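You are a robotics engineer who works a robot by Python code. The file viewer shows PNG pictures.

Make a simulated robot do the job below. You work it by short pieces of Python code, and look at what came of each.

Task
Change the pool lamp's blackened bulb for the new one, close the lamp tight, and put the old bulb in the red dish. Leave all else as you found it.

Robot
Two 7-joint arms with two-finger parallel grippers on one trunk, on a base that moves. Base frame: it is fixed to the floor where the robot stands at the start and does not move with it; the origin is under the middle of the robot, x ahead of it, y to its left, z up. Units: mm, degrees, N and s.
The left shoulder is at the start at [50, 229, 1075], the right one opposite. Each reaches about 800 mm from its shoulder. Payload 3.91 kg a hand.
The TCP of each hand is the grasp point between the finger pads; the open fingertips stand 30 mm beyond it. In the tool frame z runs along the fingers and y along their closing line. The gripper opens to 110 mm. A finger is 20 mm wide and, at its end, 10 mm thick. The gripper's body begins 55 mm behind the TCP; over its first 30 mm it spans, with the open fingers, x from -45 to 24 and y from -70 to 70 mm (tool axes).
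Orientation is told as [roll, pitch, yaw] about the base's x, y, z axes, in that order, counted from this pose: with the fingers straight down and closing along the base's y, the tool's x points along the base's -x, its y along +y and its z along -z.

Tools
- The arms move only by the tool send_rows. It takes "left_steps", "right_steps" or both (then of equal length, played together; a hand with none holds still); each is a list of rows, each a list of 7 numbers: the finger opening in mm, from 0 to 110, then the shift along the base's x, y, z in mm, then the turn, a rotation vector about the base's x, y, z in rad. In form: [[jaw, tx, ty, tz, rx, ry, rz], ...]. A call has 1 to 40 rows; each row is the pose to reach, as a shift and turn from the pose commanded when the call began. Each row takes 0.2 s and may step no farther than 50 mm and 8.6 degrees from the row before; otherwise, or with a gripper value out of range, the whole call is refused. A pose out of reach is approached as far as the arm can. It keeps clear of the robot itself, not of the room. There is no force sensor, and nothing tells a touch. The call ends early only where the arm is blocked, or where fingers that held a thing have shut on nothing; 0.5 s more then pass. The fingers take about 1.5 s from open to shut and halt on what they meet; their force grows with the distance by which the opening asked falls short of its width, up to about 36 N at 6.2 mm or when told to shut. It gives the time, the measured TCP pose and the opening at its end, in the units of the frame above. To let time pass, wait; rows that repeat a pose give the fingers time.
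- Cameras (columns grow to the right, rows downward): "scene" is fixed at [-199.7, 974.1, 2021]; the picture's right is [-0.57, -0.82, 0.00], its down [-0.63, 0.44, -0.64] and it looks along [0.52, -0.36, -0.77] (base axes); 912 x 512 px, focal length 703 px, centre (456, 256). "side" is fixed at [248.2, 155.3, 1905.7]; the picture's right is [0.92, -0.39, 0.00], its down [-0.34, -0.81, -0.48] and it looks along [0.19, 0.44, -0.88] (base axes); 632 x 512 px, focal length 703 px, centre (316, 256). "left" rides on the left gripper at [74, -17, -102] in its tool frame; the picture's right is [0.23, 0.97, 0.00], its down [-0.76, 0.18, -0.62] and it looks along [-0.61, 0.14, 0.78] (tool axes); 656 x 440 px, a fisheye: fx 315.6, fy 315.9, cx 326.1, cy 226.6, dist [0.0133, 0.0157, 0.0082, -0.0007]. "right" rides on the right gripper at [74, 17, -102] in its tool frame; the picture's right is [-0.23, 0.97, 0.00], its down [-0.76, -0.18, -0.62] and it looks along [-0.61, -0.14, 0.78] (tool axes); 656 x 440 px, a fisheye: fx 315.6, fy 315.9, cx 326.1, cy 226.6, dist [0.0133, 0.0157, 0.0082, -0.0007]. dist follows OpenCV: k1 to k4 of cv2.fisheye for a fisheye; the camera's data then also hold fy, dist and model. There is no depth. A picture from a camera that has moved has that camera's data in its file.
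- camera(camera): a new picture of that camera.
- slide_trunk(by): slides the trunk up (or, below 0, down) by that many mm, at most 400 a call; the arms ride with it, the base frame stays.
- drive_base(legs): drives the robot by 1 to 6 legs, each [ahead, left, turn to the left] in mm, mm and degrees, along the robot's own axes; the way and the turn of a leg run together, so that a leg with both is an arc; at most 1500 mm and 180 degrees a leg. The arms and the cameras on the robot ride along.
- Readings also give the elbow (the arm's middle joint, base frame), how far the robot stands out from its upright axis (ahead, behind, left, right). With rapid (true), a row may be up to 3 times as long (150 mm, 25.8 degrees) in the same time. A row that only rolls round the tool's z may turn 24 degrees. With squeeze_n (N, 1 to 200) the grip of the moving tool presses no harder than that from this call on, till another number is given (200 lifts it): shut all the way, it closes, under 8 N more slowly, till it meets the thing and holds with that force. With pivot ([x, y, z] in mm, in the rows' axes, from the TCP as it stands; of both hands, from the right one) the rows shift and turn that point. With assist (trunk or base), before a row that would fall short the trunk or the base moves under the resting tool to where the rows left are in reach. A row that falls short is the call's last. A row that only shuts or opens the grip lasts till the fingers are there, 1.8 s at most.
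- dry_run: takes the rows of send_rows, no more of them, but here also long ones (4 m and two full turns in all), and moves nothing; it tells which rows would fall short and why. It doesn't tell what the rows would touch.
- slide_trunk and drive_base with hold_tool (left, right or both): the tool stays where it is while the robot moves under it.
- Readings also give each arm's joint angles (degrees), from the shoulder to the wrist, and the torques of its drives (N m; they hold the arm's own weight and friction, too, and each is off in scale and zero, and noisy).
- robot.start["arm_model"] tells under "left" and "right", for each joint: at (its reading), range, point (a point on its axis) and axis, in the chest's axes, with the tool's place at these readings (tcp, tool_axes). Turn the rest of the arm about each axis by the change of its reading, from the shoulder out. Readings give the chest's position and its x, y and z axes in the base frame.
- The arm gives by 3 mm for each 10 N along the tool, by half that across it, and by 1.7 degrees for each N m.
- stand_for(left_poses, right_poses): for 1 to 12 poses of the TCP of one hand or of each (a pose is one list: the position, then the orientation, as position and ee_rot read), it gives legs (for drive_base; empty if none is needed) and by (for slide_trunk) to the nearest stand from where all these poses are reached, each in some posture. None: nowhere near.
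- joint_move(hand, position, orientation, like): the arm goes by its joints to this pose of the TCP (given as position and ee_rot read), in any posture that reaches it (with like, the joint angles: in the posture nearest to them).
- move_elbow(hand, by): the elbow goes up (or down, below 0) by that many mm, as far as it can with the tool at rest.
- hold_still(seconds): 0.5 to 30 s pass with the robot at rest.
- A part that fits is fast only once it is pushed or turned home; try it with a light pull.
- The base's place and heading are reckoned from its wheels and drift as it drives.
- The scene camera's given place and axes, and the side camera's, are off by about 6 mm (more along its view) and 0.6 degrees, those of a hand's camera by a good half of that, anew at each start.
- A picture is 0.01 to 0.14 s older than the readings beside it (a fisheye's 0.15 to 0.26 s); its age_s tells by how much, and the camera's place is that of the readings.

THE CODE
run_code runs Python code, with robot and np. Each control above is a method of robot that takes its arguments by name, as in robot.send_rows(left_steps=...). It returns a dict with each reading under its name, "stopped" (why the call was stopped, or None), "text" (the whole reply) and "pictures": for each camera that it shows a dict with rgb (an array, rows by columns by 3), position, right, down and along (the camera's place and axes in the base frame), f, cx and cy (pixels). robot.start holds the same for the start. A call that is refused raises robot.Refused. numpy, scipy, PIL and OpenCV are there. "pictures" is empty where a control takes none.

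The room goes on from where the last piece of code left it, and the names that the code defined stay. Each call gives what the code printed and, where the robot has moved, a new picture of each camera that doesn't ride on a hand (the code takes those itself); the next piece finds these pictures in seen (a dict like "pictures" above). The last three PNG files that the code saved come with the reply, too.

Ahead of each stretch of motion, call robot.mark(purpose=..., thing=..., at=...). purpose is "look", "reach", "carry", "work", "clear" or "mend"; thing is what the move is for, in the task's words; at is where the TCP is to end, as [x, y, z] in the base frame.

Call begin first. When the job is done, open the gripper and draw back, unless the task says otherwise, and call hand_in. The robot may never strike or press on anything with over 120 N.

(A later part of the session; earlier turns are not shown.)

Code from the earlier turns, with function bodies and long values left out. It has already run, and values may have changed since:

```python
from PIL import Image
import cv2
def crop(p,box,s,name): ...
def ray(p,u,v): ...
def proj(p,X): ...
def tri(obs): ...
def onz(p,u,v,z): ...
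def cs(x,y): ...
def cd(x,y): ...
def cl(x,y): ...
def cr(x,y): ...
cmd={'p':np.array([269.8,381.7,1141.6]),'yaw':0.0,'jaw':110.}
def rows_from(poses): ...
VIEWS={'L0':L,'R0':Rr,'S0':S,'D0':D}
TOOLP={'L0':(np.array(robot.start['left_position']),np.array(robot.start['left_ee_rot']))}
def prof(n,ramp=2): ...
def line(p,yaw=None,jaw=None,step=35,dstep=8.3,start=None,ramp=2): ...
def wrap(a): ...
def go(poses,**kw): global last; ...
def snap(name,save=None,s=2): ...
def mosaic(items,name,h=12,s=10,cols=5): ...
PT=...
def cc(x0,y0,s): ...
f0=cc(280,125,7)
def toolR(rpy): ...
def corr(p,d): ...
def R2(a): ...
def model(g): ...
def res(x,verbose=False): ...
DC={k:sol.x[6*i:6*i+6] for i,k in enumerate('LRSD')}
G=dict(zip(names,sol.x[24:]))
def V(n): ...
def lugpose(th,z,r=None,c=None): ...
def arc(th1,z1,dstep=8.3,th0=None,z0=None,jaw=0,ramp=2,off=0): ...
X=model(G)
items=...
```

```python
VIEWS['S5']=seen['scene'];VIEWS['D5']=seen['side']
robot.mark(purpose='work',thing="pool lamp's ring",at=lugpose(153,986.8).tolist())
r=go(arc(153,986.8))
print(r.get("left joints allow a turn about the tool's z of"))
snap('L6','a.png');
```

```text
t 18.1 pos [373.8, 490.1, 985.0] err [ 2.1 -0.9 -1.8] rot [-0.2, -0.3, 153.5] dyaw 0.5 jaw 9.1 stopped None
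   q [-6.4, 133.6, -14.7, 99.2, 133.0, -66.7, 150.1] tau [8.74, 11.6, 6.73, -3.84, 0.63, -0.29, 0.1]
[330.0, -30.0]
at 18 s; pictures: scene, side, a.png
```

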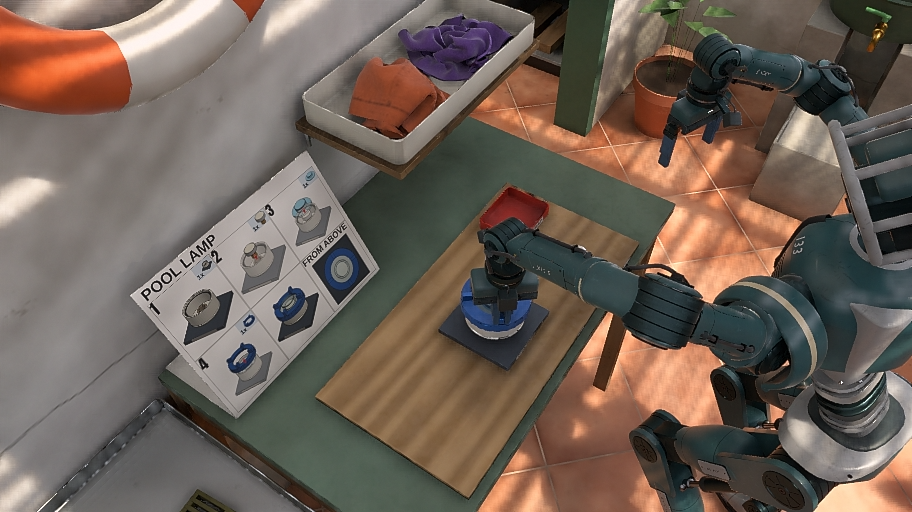

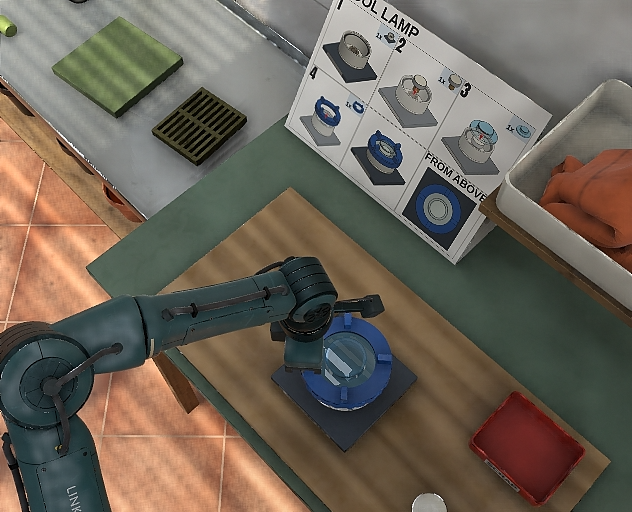

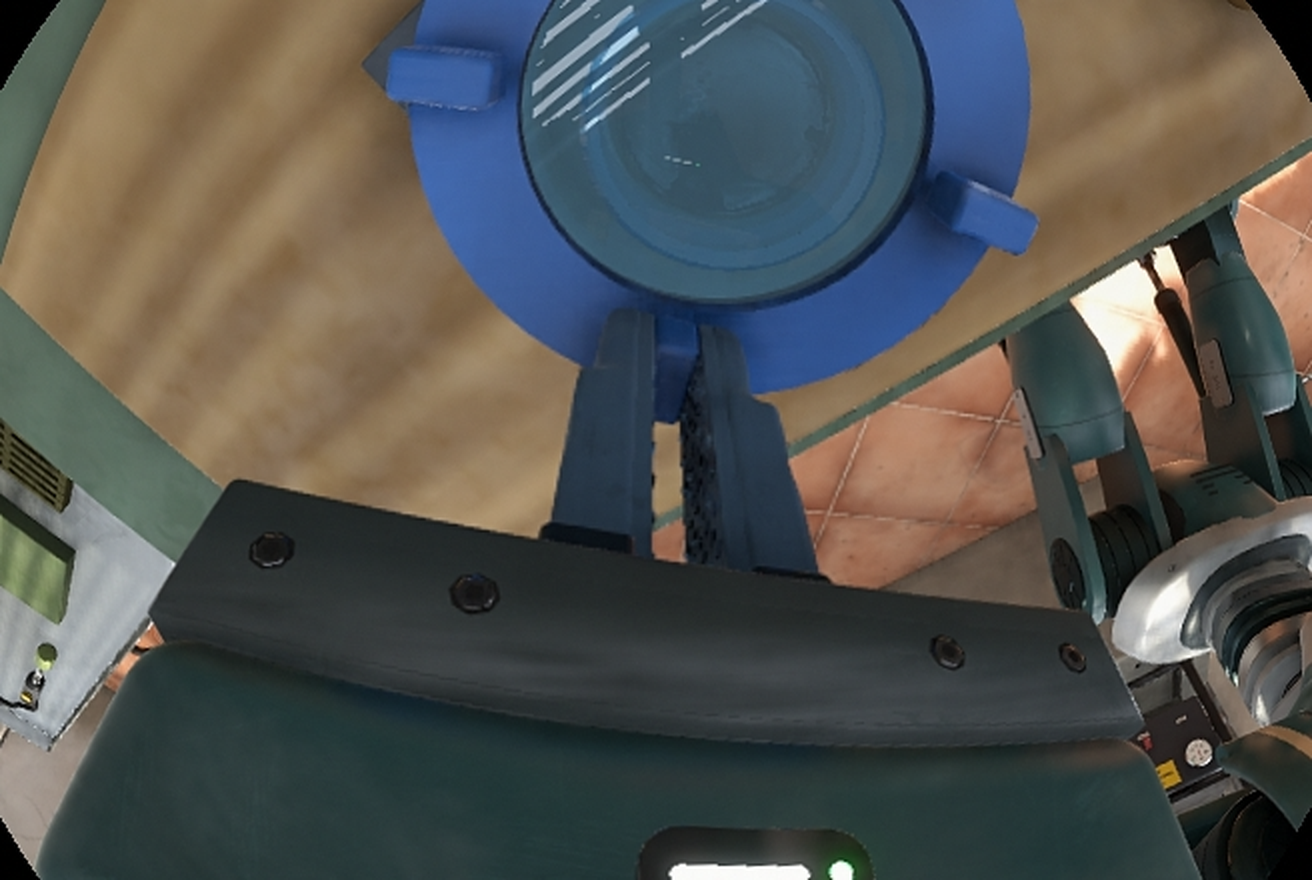

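```python
VIEWS['S6']=seen['scene'];VIEWS['D6']=seen['side']
def sm(x):x=np.clip(x,0,1);return x*x*(3-2*x)
def regrip(th1,z1,zh=1012,dstep=19):
    p0=cmd['p'].copy();y0=cmd['yaw'];t=lugpose(th1,z1)
    robot.mark(purpose='reach',thing="pool lamp's ring",at=t.tolist())
    ps=[(p0,y0,28)]
    up=np.r_[p0[:2],zh]
    ps+=[(p0+(up-p0)*k,y0,28) for k in(.3,.7,.92)]
    ps+=line(np.r_[t[:2],zh],th1,28,dstep=dstep,start=(up,y0,28),ramp=3)
    hi=np.r_[t[:2],zh]
    ps+=[(hi+(t-hi)*.3,th1,28)]
    go(ps[:1]);return go(ps[1:],rapid=True)
regrip(-116.8,984.3)
snap('L7','a.png');
```

```text
t 18.9 pos [372.3, 489.1, 987.1] err [ 0.6 -1.9  0.3] rot [-0.3, -0.2, 153.2] dyaw 0.2 jaw 28.1 stopped None
   q [-6.2, 133.8, -14.5, 99.2, 133.1, -67.0, 149.7] tau [7.02, 9.45, 4.74, -4.08, 0.05, -0.04, 0.1]
t 23.7 pos [396.9, 417.8, 1003.9] err [1.2 0.4 0.2] rot [0.1, -0.1, -116.9] dyaw -0.1 jaw 28.1 stopped None
   q [-20.9, 112.4, 27.3, 102.7, 111.5, -89.8, -95.1] tau [8.02, 8.64, 6.49, -2.0, -0.05, 0.1, 0.19]
at 24 s; pictures: scene, side, a.png
```

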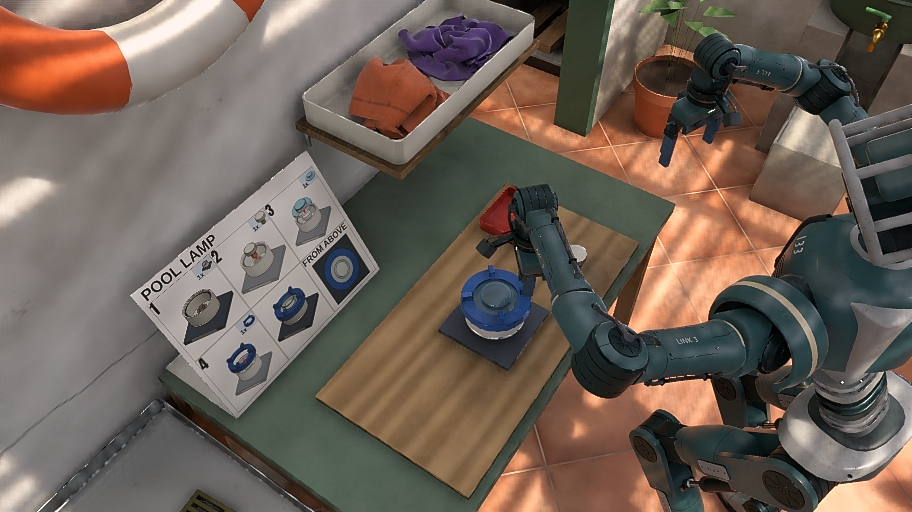

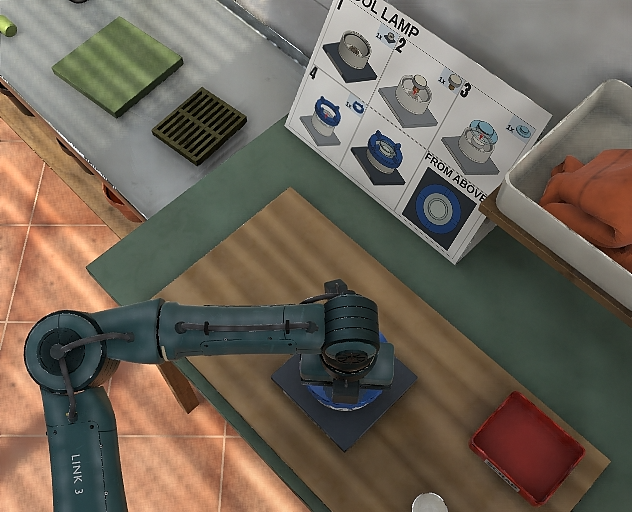

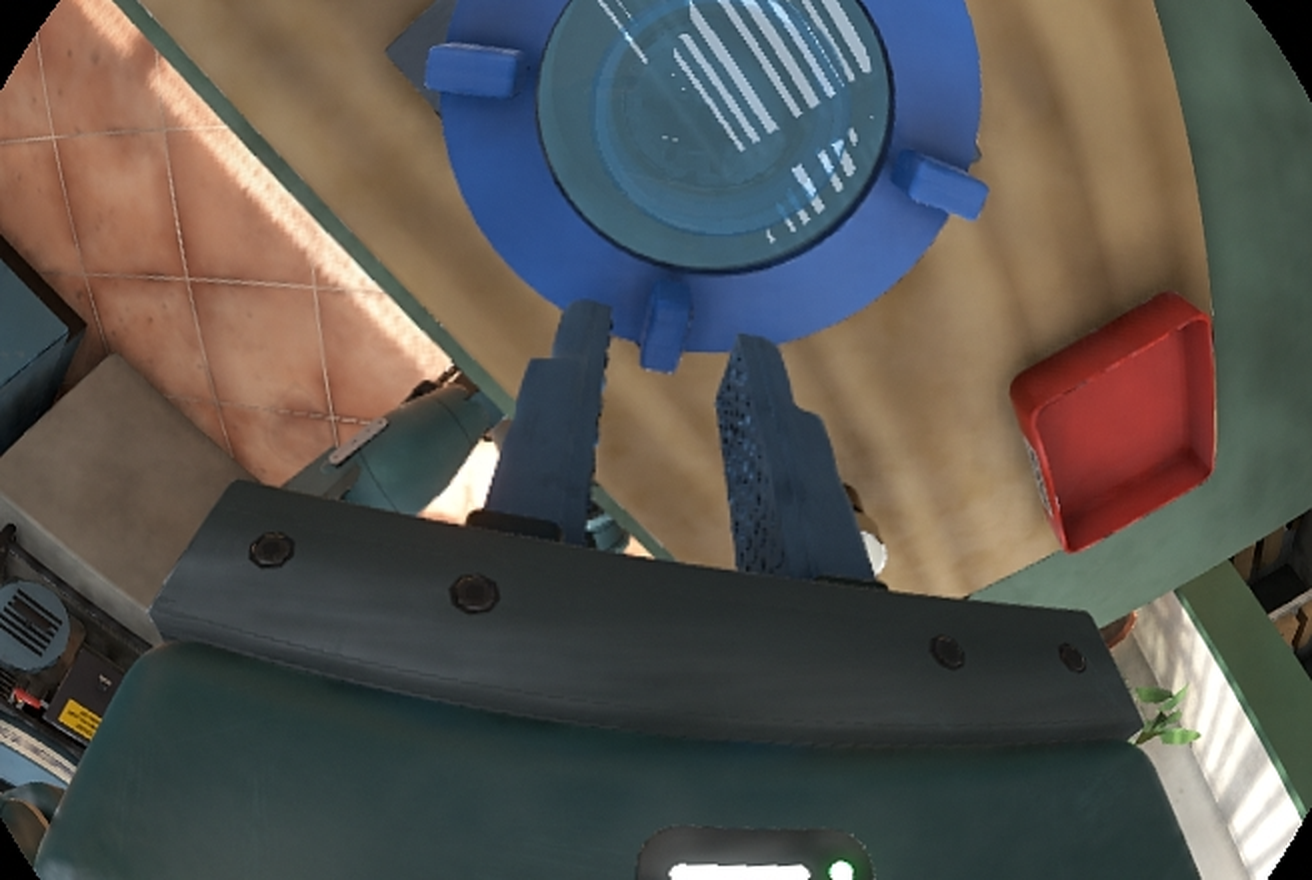

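```python
t=lugpose(-116.8,984.3)
go(line(t,step=10,ramp=1)+[(t,-116.8,0)])
snap('L8')
robot.mark(purpose='work',thing="pool lamp's ring",at=lugpose(-35,988).tolist())
go(arc(-35,988))
snap('L9','a.png');
```

```text
t 25.2 pos [397.4, 416.7, 984.8] err [ 1.7 -0.7  0.5] rot [0.1, -0.1, -116.8] dyaw 0.0 jaw 9.0 stopped None
   q [-22.0, 111.1, 26.0, 104.1, 109.7, -87.6, -94.6] tau [8.02, 9.12, 6.39, -2.11, -0.1, -0.18, 0.15]
t 28.1 pos [467.2, 433.8, 985.5] err [ 2.  -1.  -2.5] rot [-0.3, -0.1, -34.7] dyaw 0.3 jaw 9.0 stopped None
   q [-33.4, 127.2, 23.1, 85.4, 122.5, -78.1, -24.6] tau [13.78, 9.17, 7.23, -4.99, -0.29, 0.03, 0.19]
at 28 s; pictures: scene, side, a.png
```

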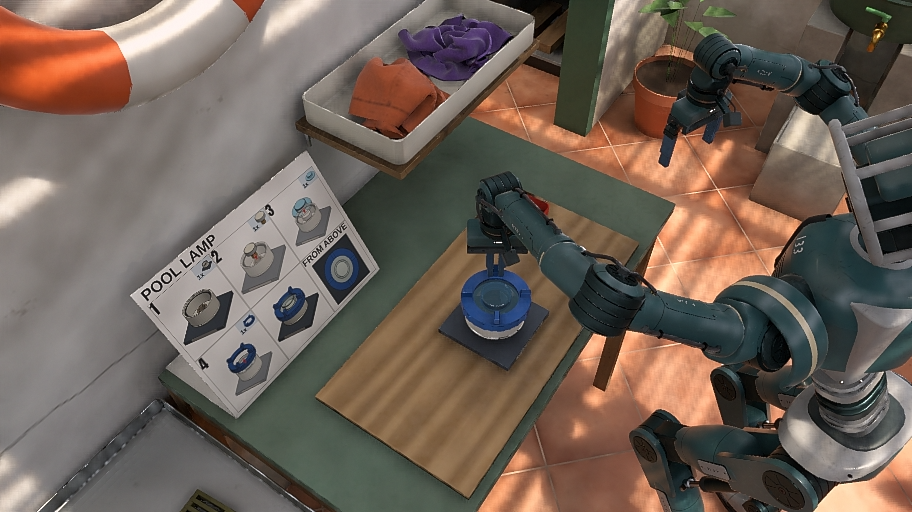

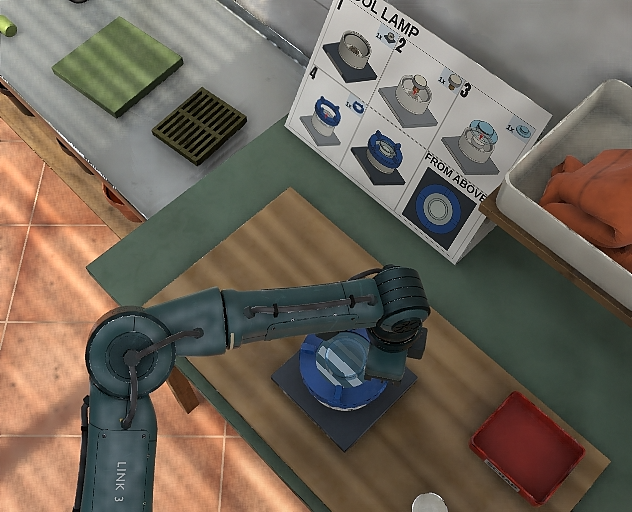

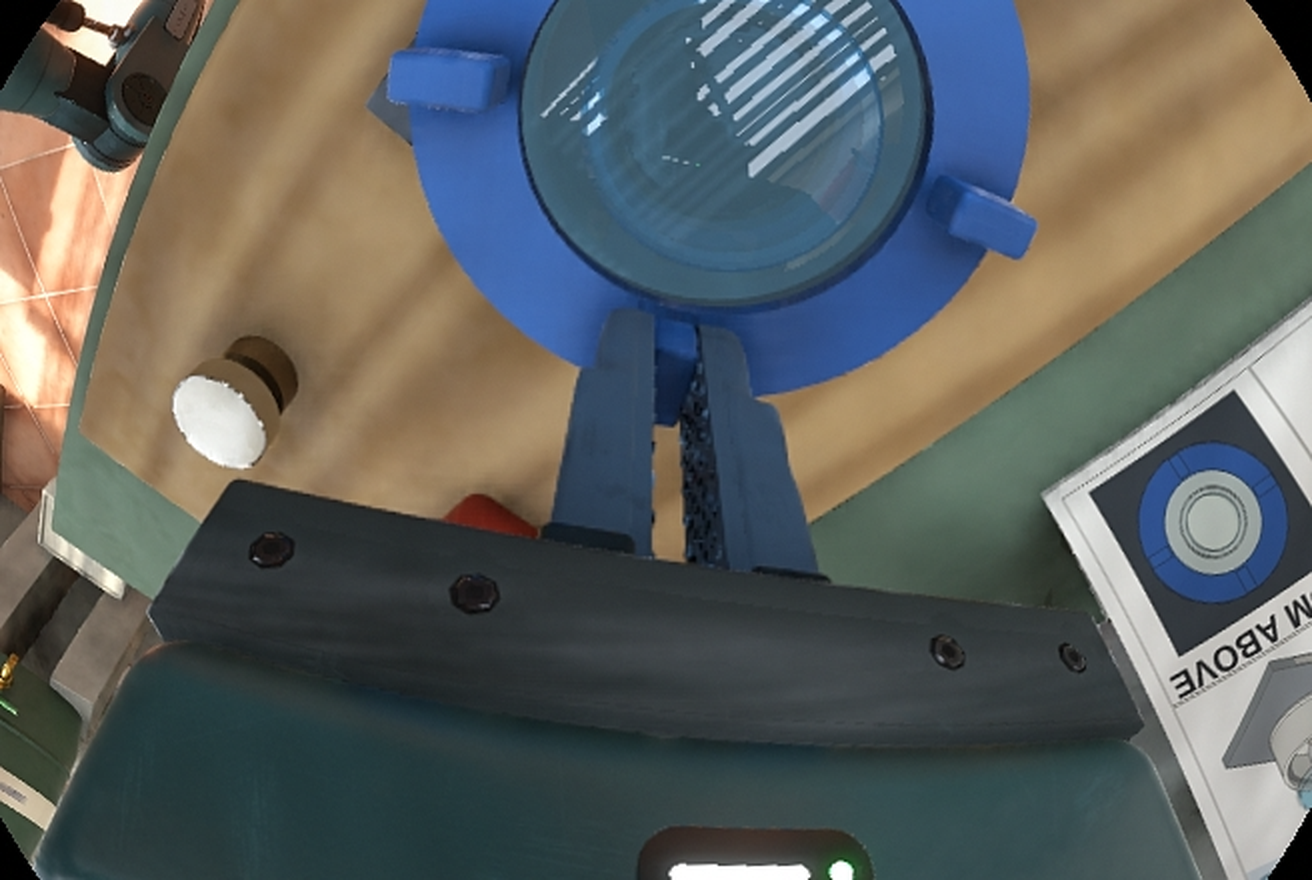

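```python
robot.mark(purpose='work',thing="pool lamp's ring",at=lugpose(50,989).tolist())
r=go(arc(50,989));snap('L10','a.png')
if r['left_position'][2]-989<-1.2 and not r['stopped']:
    robot.mark(purpose='work',thing="pool lamp's ring",at=lugpose(135,990).tolist())
    r=go(arc(135,990));snap('L11','a.png')
```

```text
t 31.2 pos [456.7, 506.8, 987.4] err [ 1.1 -1.3 -1.6] rot [-0.1, -0.1, 50.0] dyaw 0.0 jaw 9.0 stopped None
   q [-28.9, 130.2, 7.2, 77.0, 131.4, -74.8, 44.5] tau [12.84, 10.99, 7.36, -5.25, 0.52, -0.35, 0.17]
t 34.1 pos [384.3, 504.9, 986.2] err [ 2.6  0.  -3.8] rot [-0.1, -0.2, 134.8] dyaw -0.2 jaw 9.0 stopped None
   q [-8.9, 131.5, -12.1, 94.4, 132.0, -69.2, 129.9] tau [10.88, 12.73, 6.99, -5.17, 0.24, 0.2, 0.3]
at 34 s; pictures: scene, side, a.png
```

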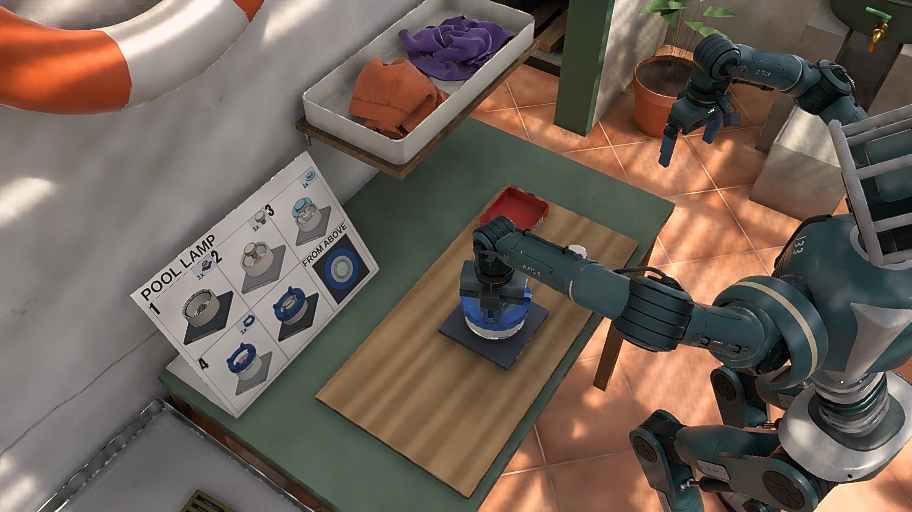

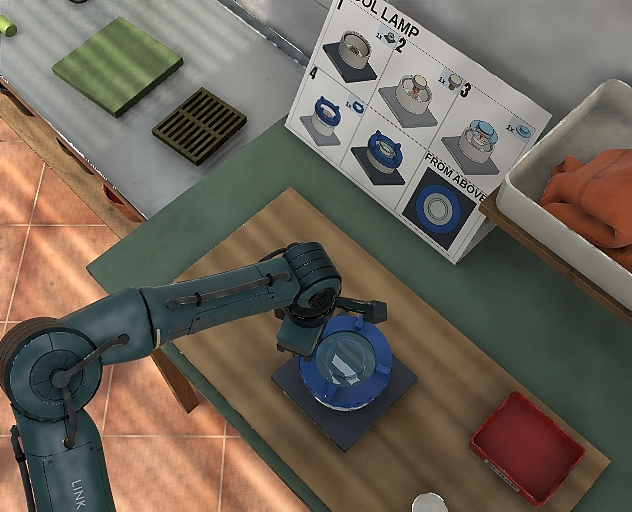

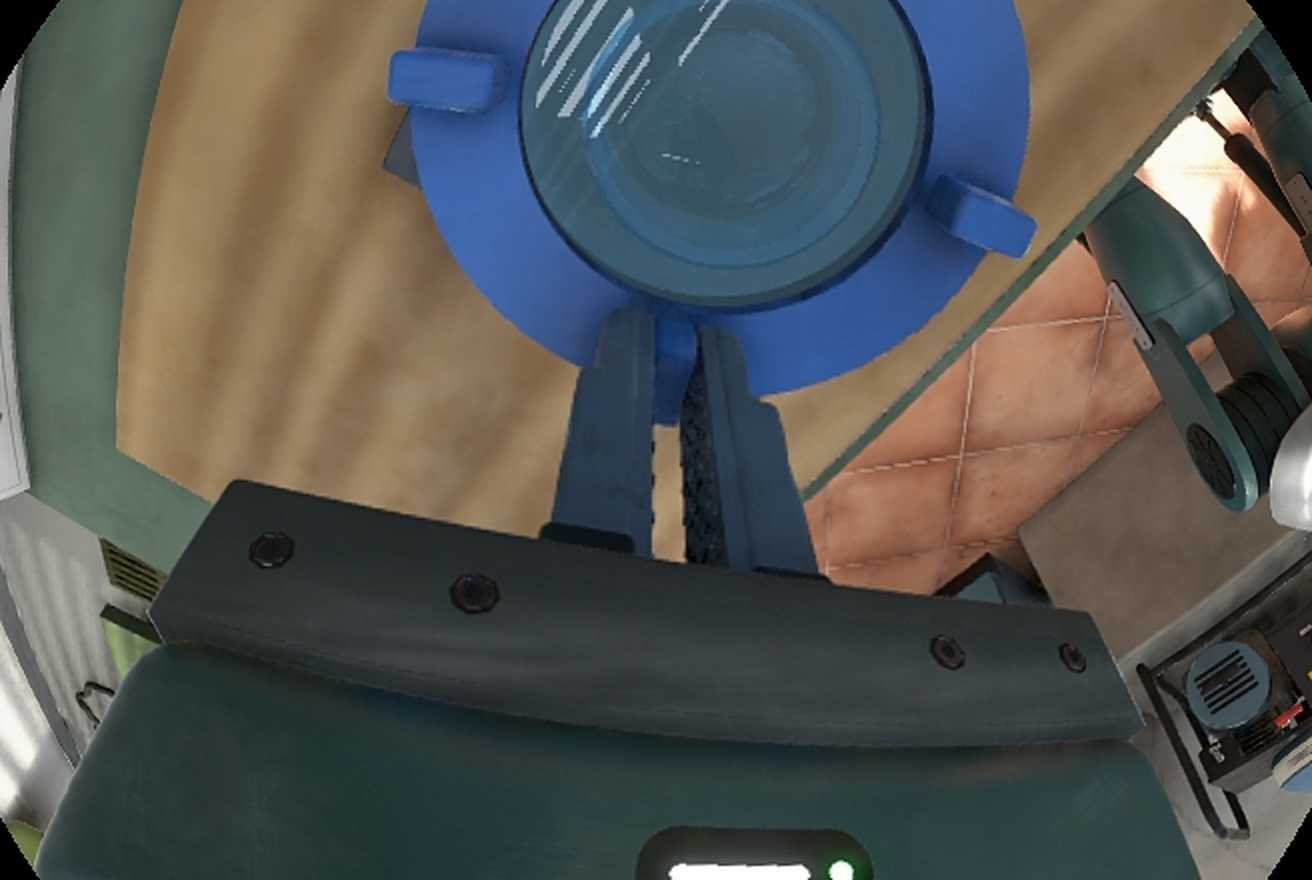

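```python
from scipy.ndimage import map_coordinates,gaussian_filter
VIEWS['S11']=seen['scene'];VIEWS['D11']=seen['side']
# camera in tool frame (mean over views)
Ls=[n for n in TOOLP]
cp=np.mean([toolR(TOOLP[n][1]).T@(VIEWS[n]['position']-TOOLP[n][0]) for n in Ls],0)
cM=np.mean([toolR(TOOLP[n][1]).T@np.c_[VIEWS[n]['right'],VIEWS[n]['down'],VIEWS[n]['along']] for n in Ls],0)
u_,_,v_=np.linalg.svd(cM);cM=u_@v_
print(cp,np.std([toolR(TOOLP[n][1]).T@(VIEWS[n]['position']-TOOLP[n][0]) for n in Ls],0));print(cM.T.round(4))
def camat(n,p,rpy,cor=True):
    q=dict(VIEWS[n]);R=toolR(rpy);q['position']=np.array(p,float)+R@cp;q['right'],q['down'],q['along']=(R@cM).T
    return corr(q,DC['L']) if cor else q
def polar(cam,c,z,r0,r1,dr=0.1,a0=0,a1=360,da=1):
    rr=np.arange(r0,r1,dr);aa=np.radians(np.arange(a0,a1,da))
    Rg,Ag=np.meshgrid(rr,aa,indexing='ij')
    uv=proj(cam,np.c_[(c[0]+Rg*np.cos(Ag)).ravel(),(c[1]+Rg*np.sin(Ag)).ravel(),np.full(Rg.size,z)])
    return cv2.remap(cam['rgb'],uv[:,0].reshape(Rg.shape).astype('f4'),uv[:,1].reshape(Rg.shape).astype('f4'),cv2.INTER_CUBIC)
T=[]
for n in['L2','L3','L4','L5','L6','L8','L9','L10','L11']:
    cam=camat(n,[54.7,0,32],[0,0,0])
    t=polar(cam,[0,0],0,24,47,0.05,-130,130,1)
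    t=np.clip(t*2.0,0,255).astype('u1').copy();cv2.putText(t,n,(5,20),0,.6,(255,255,255));T.append(t)
    zc=VIEWS[n]['position'][2]-(toolR(TOOLP[n][1])@cp)[2]
    print(n,TOOLP[n][0][2],round(zc,1))
T.append(T[0]*0)
Image.fromarray(np.vstack([np.hstack(T[:5]),np.hstack(T[5:])])).save('a.png')
```

```text
[  74.08358265  -17.0134586  -101.30964375] [1.21615612 0.90804641 0.93497251]
[[ 2.262e-01  9.741e-01 -5.000e-04]
 [-7.622e-01  1.767e-01 -6.228e-01]
 [-6.066e-01  1.412e-01  7.824e-01]]
L2 981.4 980.9
L3 981.1 981.2
L4 981.9 982.6
L5 983.5 982.7
L6 985.0 984.5
L8 984.8 984.5
L9 985.5 986.7
L10 987.4 985.2
L11 986.2 987.1
at 34 s; pictures: a.png
```

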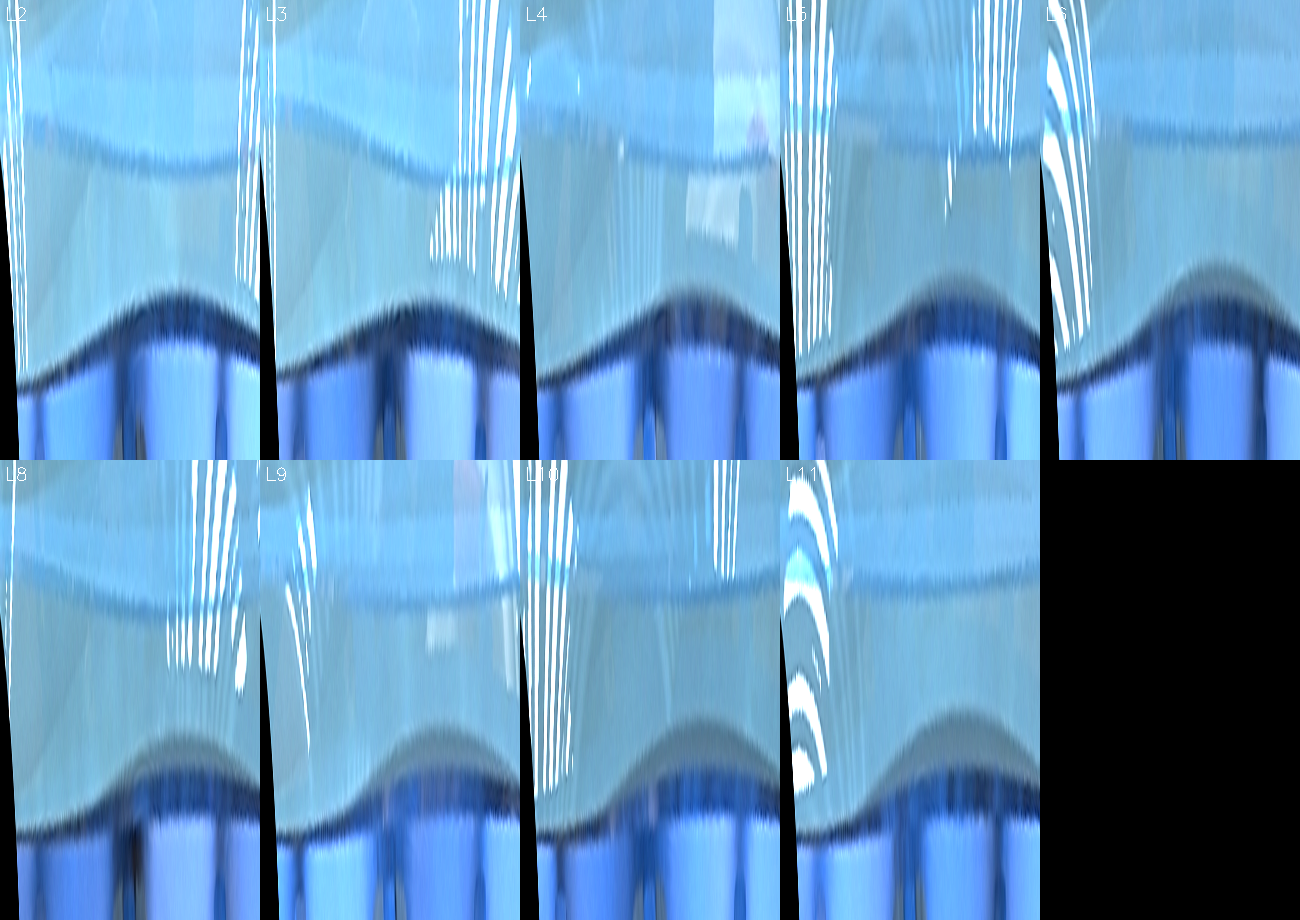

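```python
def regrip(th1,z1,zh=1014,dstep=19):
    p0=cmd['p'].copy();y0=cmd['yaw'];t=lugpose(th1,z1)
    robot.mark(purpose='reach',thing="pool lamp's ring",at=t.tolist())
    go([(p0,y0,28)])
    up=np.r_[p0[:2],zh];hi=np.r_[t[:2],zh]
    ps=[(p0+(up-p0)*k,y0,28) for k in(.3,.7,.92)]
    ps+=line(hi,th1,28,dstep=dstep,start=(up,y0,28),ramp=3)
    ps+=[(hi+(t-hi)*k,th1,28) for k in(.15,.5,.85,1)]
    r=go(ps,rapid=True)
    if r['stopped']:return r
    return go([(t,th1,0)])
r=regrip(-135,987)
snap('L12')
if not r['stopped'] and 7<r['left_gripper_width']<12:
    robot.mark(purpose='work',thing="pool lamp's ring",at=lugpose(-50,991).tolist())
    r=go(arc(-50,991));snap('L13','a.png')
```

```text
t 34.9 pos [384.1, 504.7, 990.0] err [ 2.4 -0.2  0. ] rot [-0.2, -0.1, 134.8] dyaw -0.2 jaw 28.0 stopped None
   q [-8.8, 131.6, -11.9, 94.2, 132.2, -69.5, 129.9] tau [7.38, 10.63, 5.05, -3.68, 0.04, 0.01, 0.18]
t 40.3 pos [383.0, 427.8, 987.5] err [1.3 0.3 0.5] rot [-0.1, 0.0, -134.9] dyaw 0.1 jaw 28.0 stopped None
   q [-17.0, 108.0, 23.4, 105.6, 108.0, -90.6, -113.0] tau [7.62, 9.26, 6.58, -1.71, -0.05, 0.03, 0.14]
t 41.1 pos [382.9, 427.8, 987.4] err [1.2 0.3 0.4] rot [-0.1, 0.0, -134.9] dyaw 0.1 jaw 9.1 stopped None
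   q [-17.0, 108.0, 23.4, 105.6, 108.0, -90.6, -113.0] tau [7.78, 9.78, 7.08, -1.99, 0.0, 0.04, 0.15]
t 44.1 pos [457.3, 425.0, 989.1] err [ 1.7  0.7 -1.9] rot [-0.2, 0.0, -49.7] dyaw 0.3 jaw 9.1 stopped None
   q [-30.9, 127.1, 22.1, 88.8, 122.4, -78.1, -37.2] tau [13.29, 9.51, 8.52, -3.83, 0.28, 0.29, 0.24]
at 44 s; pictures: scene, side, a.png
```

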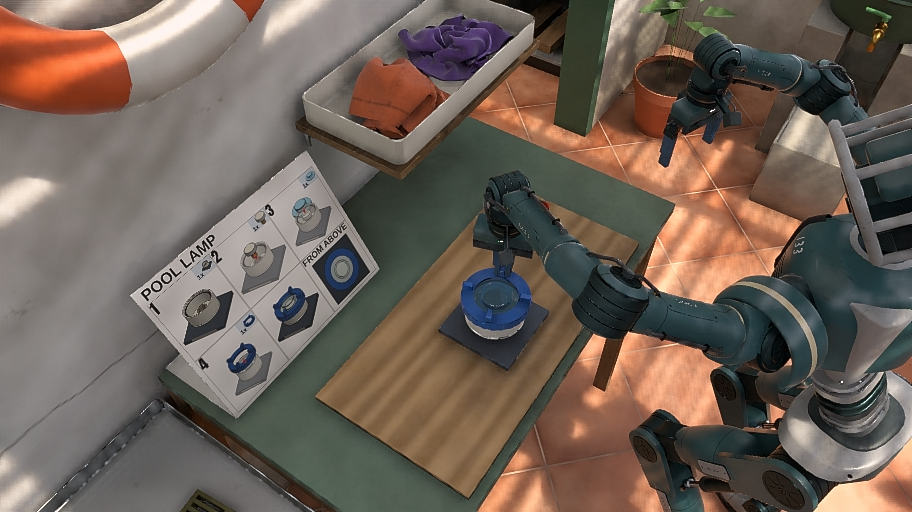

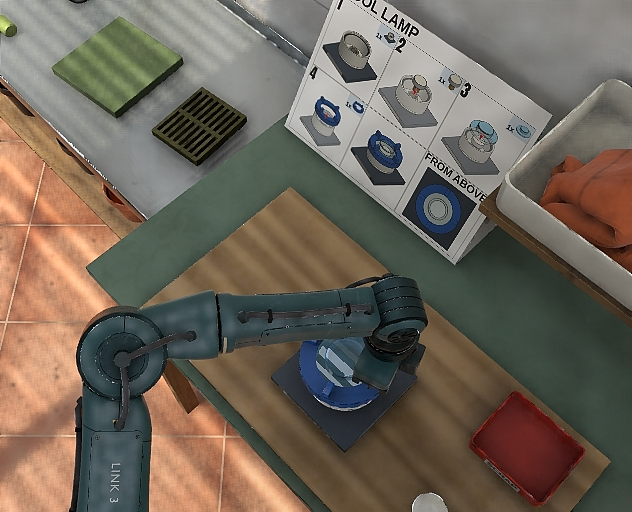

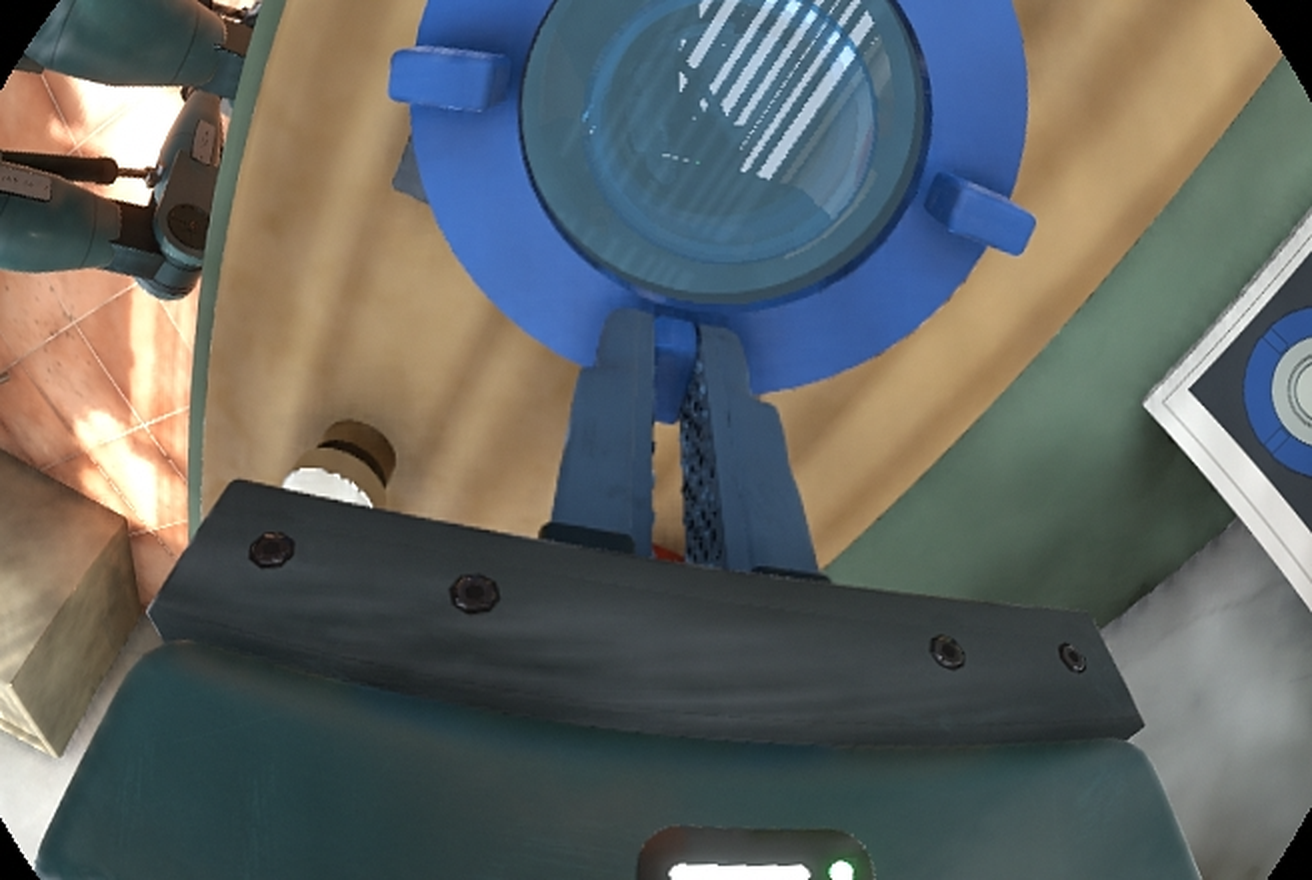

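```python
robot.mark(purpose='work',thing="pool lamp's ring",at=lugpose(45,992.2).tolist())
r=go(arc(45,992.2));snap('L14','a.png');
```

```text
t 47.1 pos [459.0, 503.7, 993.1] err [-0.1 -1.2  0.9] rot [-0.2, -0.2, 44.9] dyaw -0.1 jaw 9.1 stopped None
   q [-29.0, 130.4, 8.3, 76.7, 131.2, -75.5, 39.9] tau [10.14, 9.45, 5.42, -4.23, 0.15, -0.15, 0.12]
at 47 s; pictures: scene, side, a.png
```

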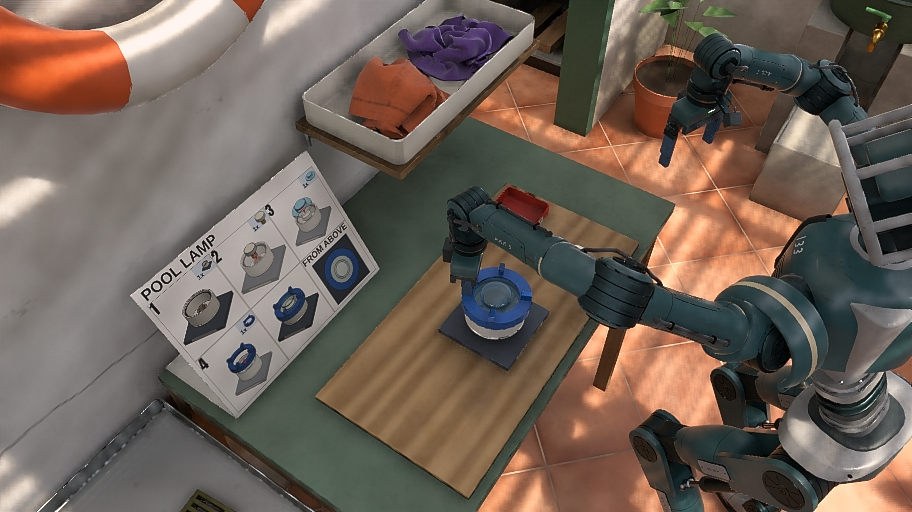

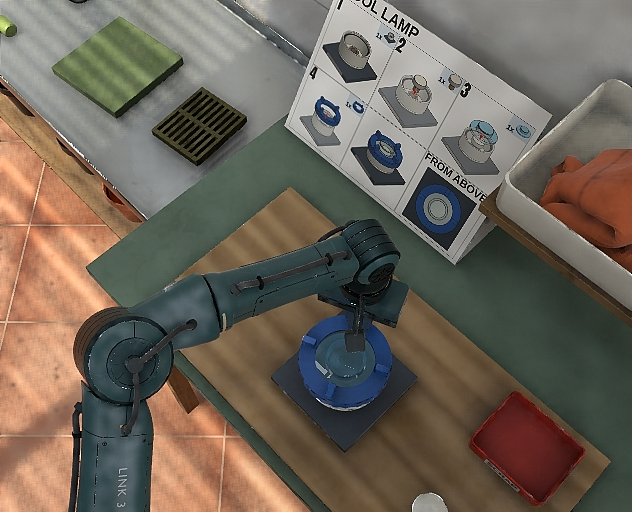

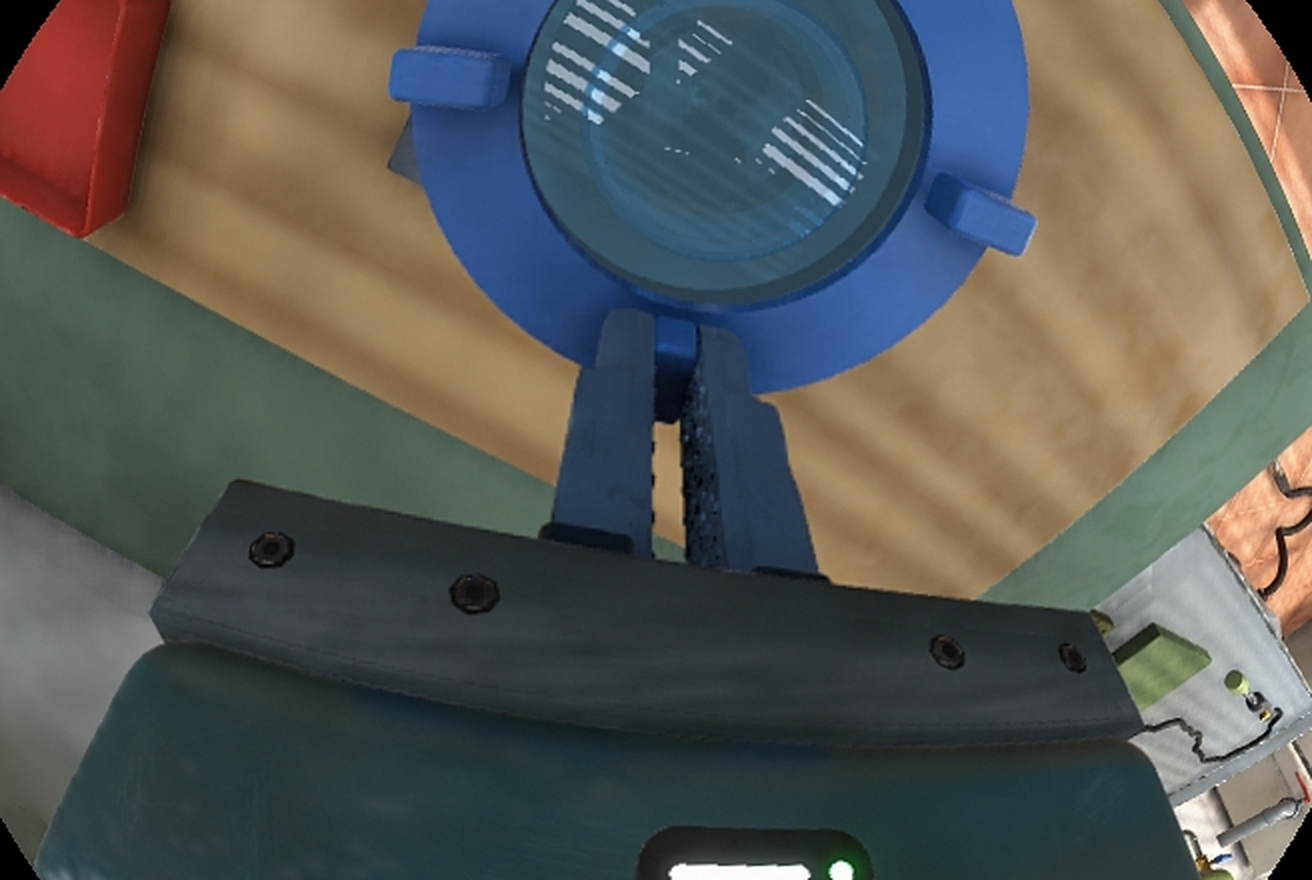

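```python
VIEWS['S14']=seen['scene'];VIEWS['D14']=seen['side']
def pose_avg(n):
    p,e=TOOLP[n];R1=toolR(e);v=VIEWS[n];R2_=np.c_[v['right'],v['down'],v['along']]@cM.T
    u_,_,v_=np.linalg.svd(R1+R2_);R=u_@v_
    return (p+v['position']-R2_@cp)/2,R
cp=np.array([74,-17,-101.6])
def Vraw(n):
    if n[0]!='L':return VIEWS[n]
    p,R=pose_avg(n);q=dict(VIEWS[n]);q['position']=p+R@cp;q['right'],q['down'],q['along']=(R@cM).T;return q
def V(n):return corr(Vraw(n),DC[n[0]])
X=model(G)
cand=[('L2','pnl',216,135),('L2','bnl',18,165),('L2','bnr',585,270),('L3','pnl',186,79),('L3','pfr',519,37),('L4','pnr',205,118),('L5','pfr',192,94),('L5','pnl',516,21),('L6','pfl',180,32),('L7','pnl',192,25),('L7','pfr',491,78),('L9','pnr',183,52),('L9','bnr',39,216),('L11','pfl',191,84),('L11','bfl',58,224),('L13','pnr',196,93),('L14','pfr',193,84)]
mosaic([(v,u,w,k) for v,k,u,w in cand],'a.png')
for v,k,u,w in cand:print(v,k,(np.array([u,w])-proj(V(v),X[k])[0]).round(1))
crop(VIEWS['S14'],(430,240,560,380),8,'b.png')
```

```text
L2 pnl [-0.5  0.4]
L2 bnl [-0.6 -0.2]
L2 bnr [ 3.7 -0.8]
L3 pnl [-0.2  0. ]
L3 pfr [ 1.3 -4.2]
L4 pnr [1.8 3.5]
L5 pfr [-0.2  3.3]
L5 pnl [-0.8 -4. ]
L6 pfl [-3.6  3.8]
L7 pnl [ 1.  -2.5]
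L7 pfr [-0.3 -3.2]
L9 pnr [-0.5  3.7]
L9 bnr [2.9 4.9]
L11 pfl [-0.1  3.9]
L11 bfl [6.  5.2]
L13 pnr [2.2 4.8]
L14 pfr [-0.   7.4]
at 47 s; pictures: a.png, b.png
```

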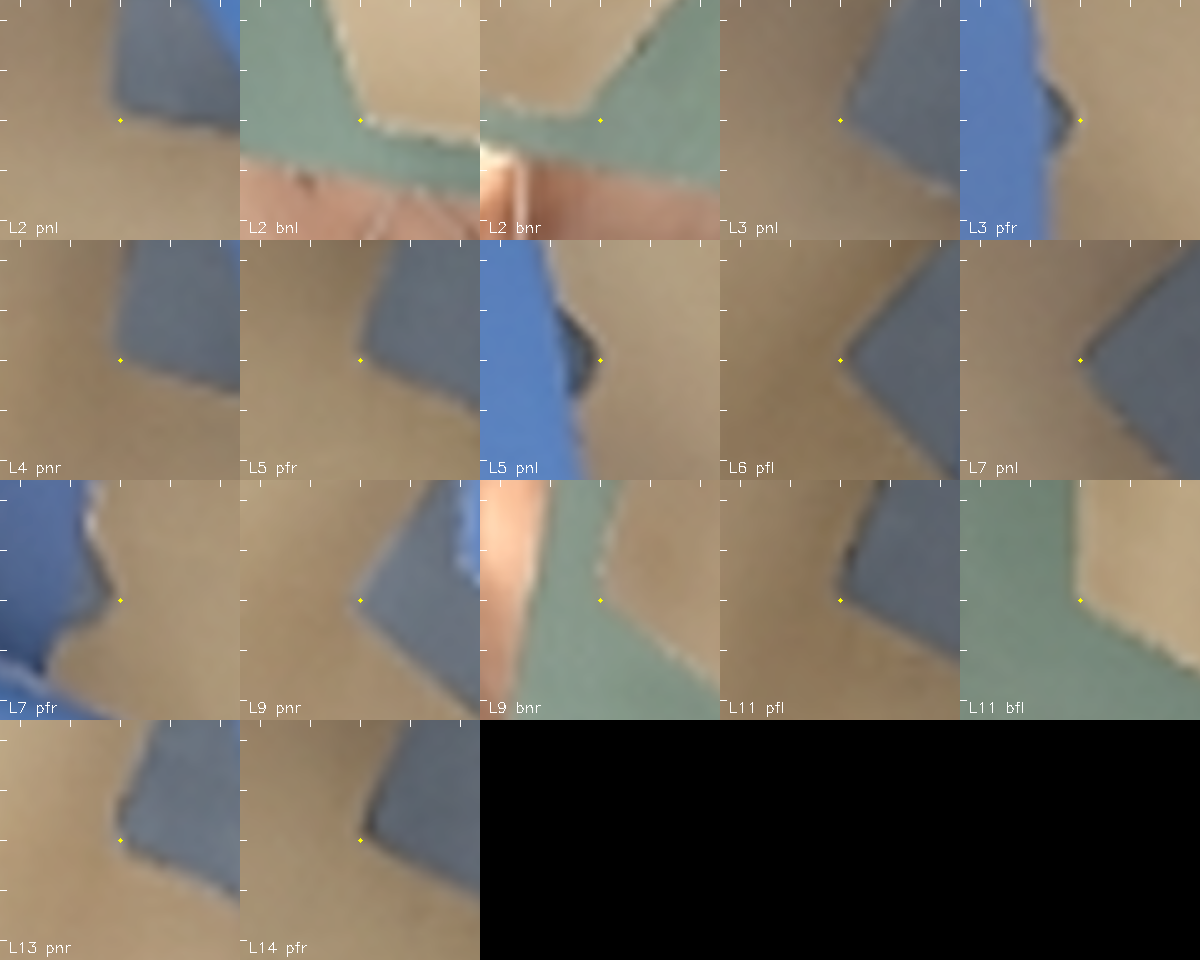

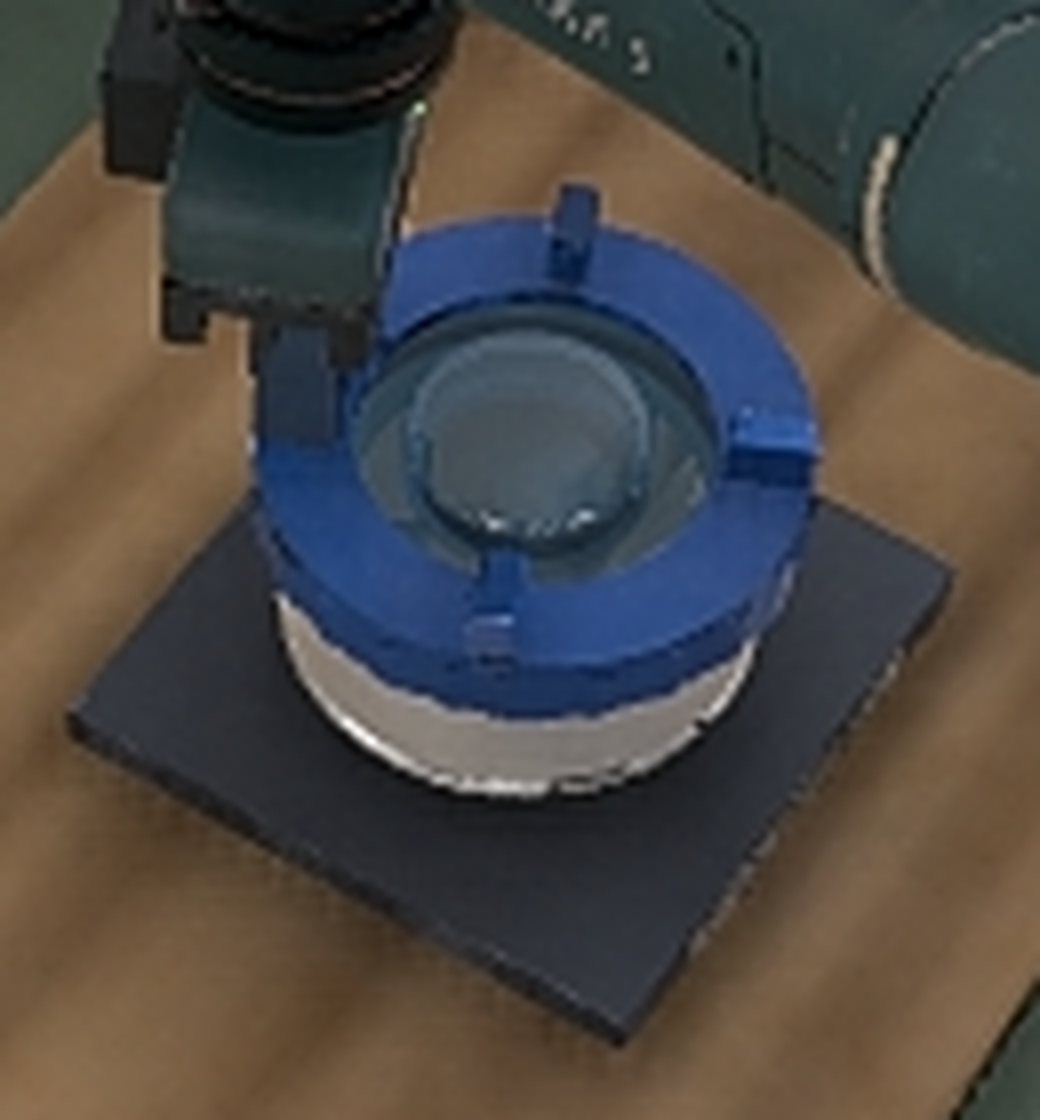

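```python
r=robot.camera(camera='left');print(r['text'][:400],[k for k in r])
p=snap('L15');print(p['age_s'],p['position'],VIEWS['L14']['position'],p['right'],VIEWS['L14']['right'])
mosaic([(n,*proj(V(n),X['pfr'])[0],'pfr') for n in('L14','L15')],'a.png')
def zonr(cam,uv,c,R):
    o,d=ray(cam,*uv);a=d[:2]@d[:2];b=(o[:2]-c)@d[:2];cc_=(o[:2]-c)@(o[:2]-c)-R*R
    t=(-b-np.sqrt(b*b-a*cc_))/a;return (o+t*d).round(1)
Cw=np.array([420.8,466.2])
print('skirt bottom L0',zonr(V('L0'),f0(635,353),Cw,65.3),zonr(V('L0'),f0(520,365),Cw,65.3),'top',zonr(V('L0'),f0(740,435),Cw,65.3))
fs=cc(430,240,8)
print('scene',zonr(V('S14'),fs(540,718),Cw,65.3),zonr(V('S14'),fs(560,664),Cw,65.3))
print('housing foot',onz(V('L0'),*f0(600,300),874.3)[:2]-Cw,onz(V('S14'),*fs(520,797),874.3)[:2]-Cw)
```

```text
taken ['stopped', 'text', 'taken', 'pictures']
0.244 [ 417.3  440.5 1094. ] [ 417.3  440.5 1094. ] [-0.8487  0.5289 -0.0053] [-0.8487  0.5289 -0.0053]
skirt bottom L0 [357.8 449.1 923.8] [365.3 431.7 922.1] top [355.6 462.7 947.9]
scene [366.3 502.2 936. ] [364.4 499.1 957.7]
housing foot [-47.47162208 -13.25877902] [-38.24591004  26.88966877]
at 47 s; pictures: a.png
```

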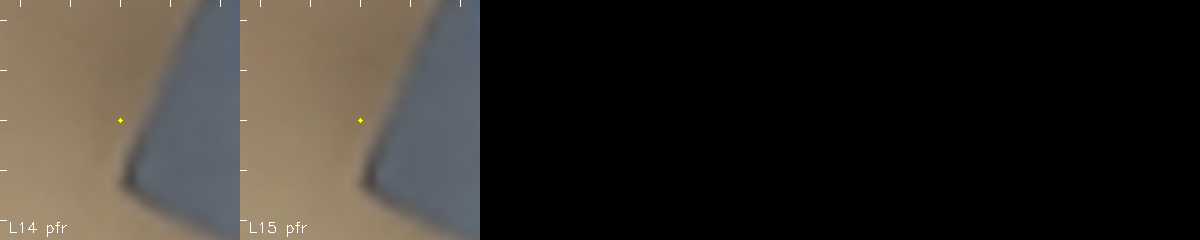

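```python
last=robot.hold_still(seconds=0.5);print(last['time'],last['left_position'],last['left_ee_rot'])
p=snap('L16');print(p['age_s'],p['position'])
mosaic([(n,*proj(V(n),X['pfr'])[0],'pfr') for n in('L14','L15','L16')],'a.png')
```

```text
47.6 [459.1, 503.6, 993.3] [-0.1, -0.3, 44.7]
0.223 [ 417.4  440.6 1094.2]
at 48 s; pictures: scene, side, a.png
```

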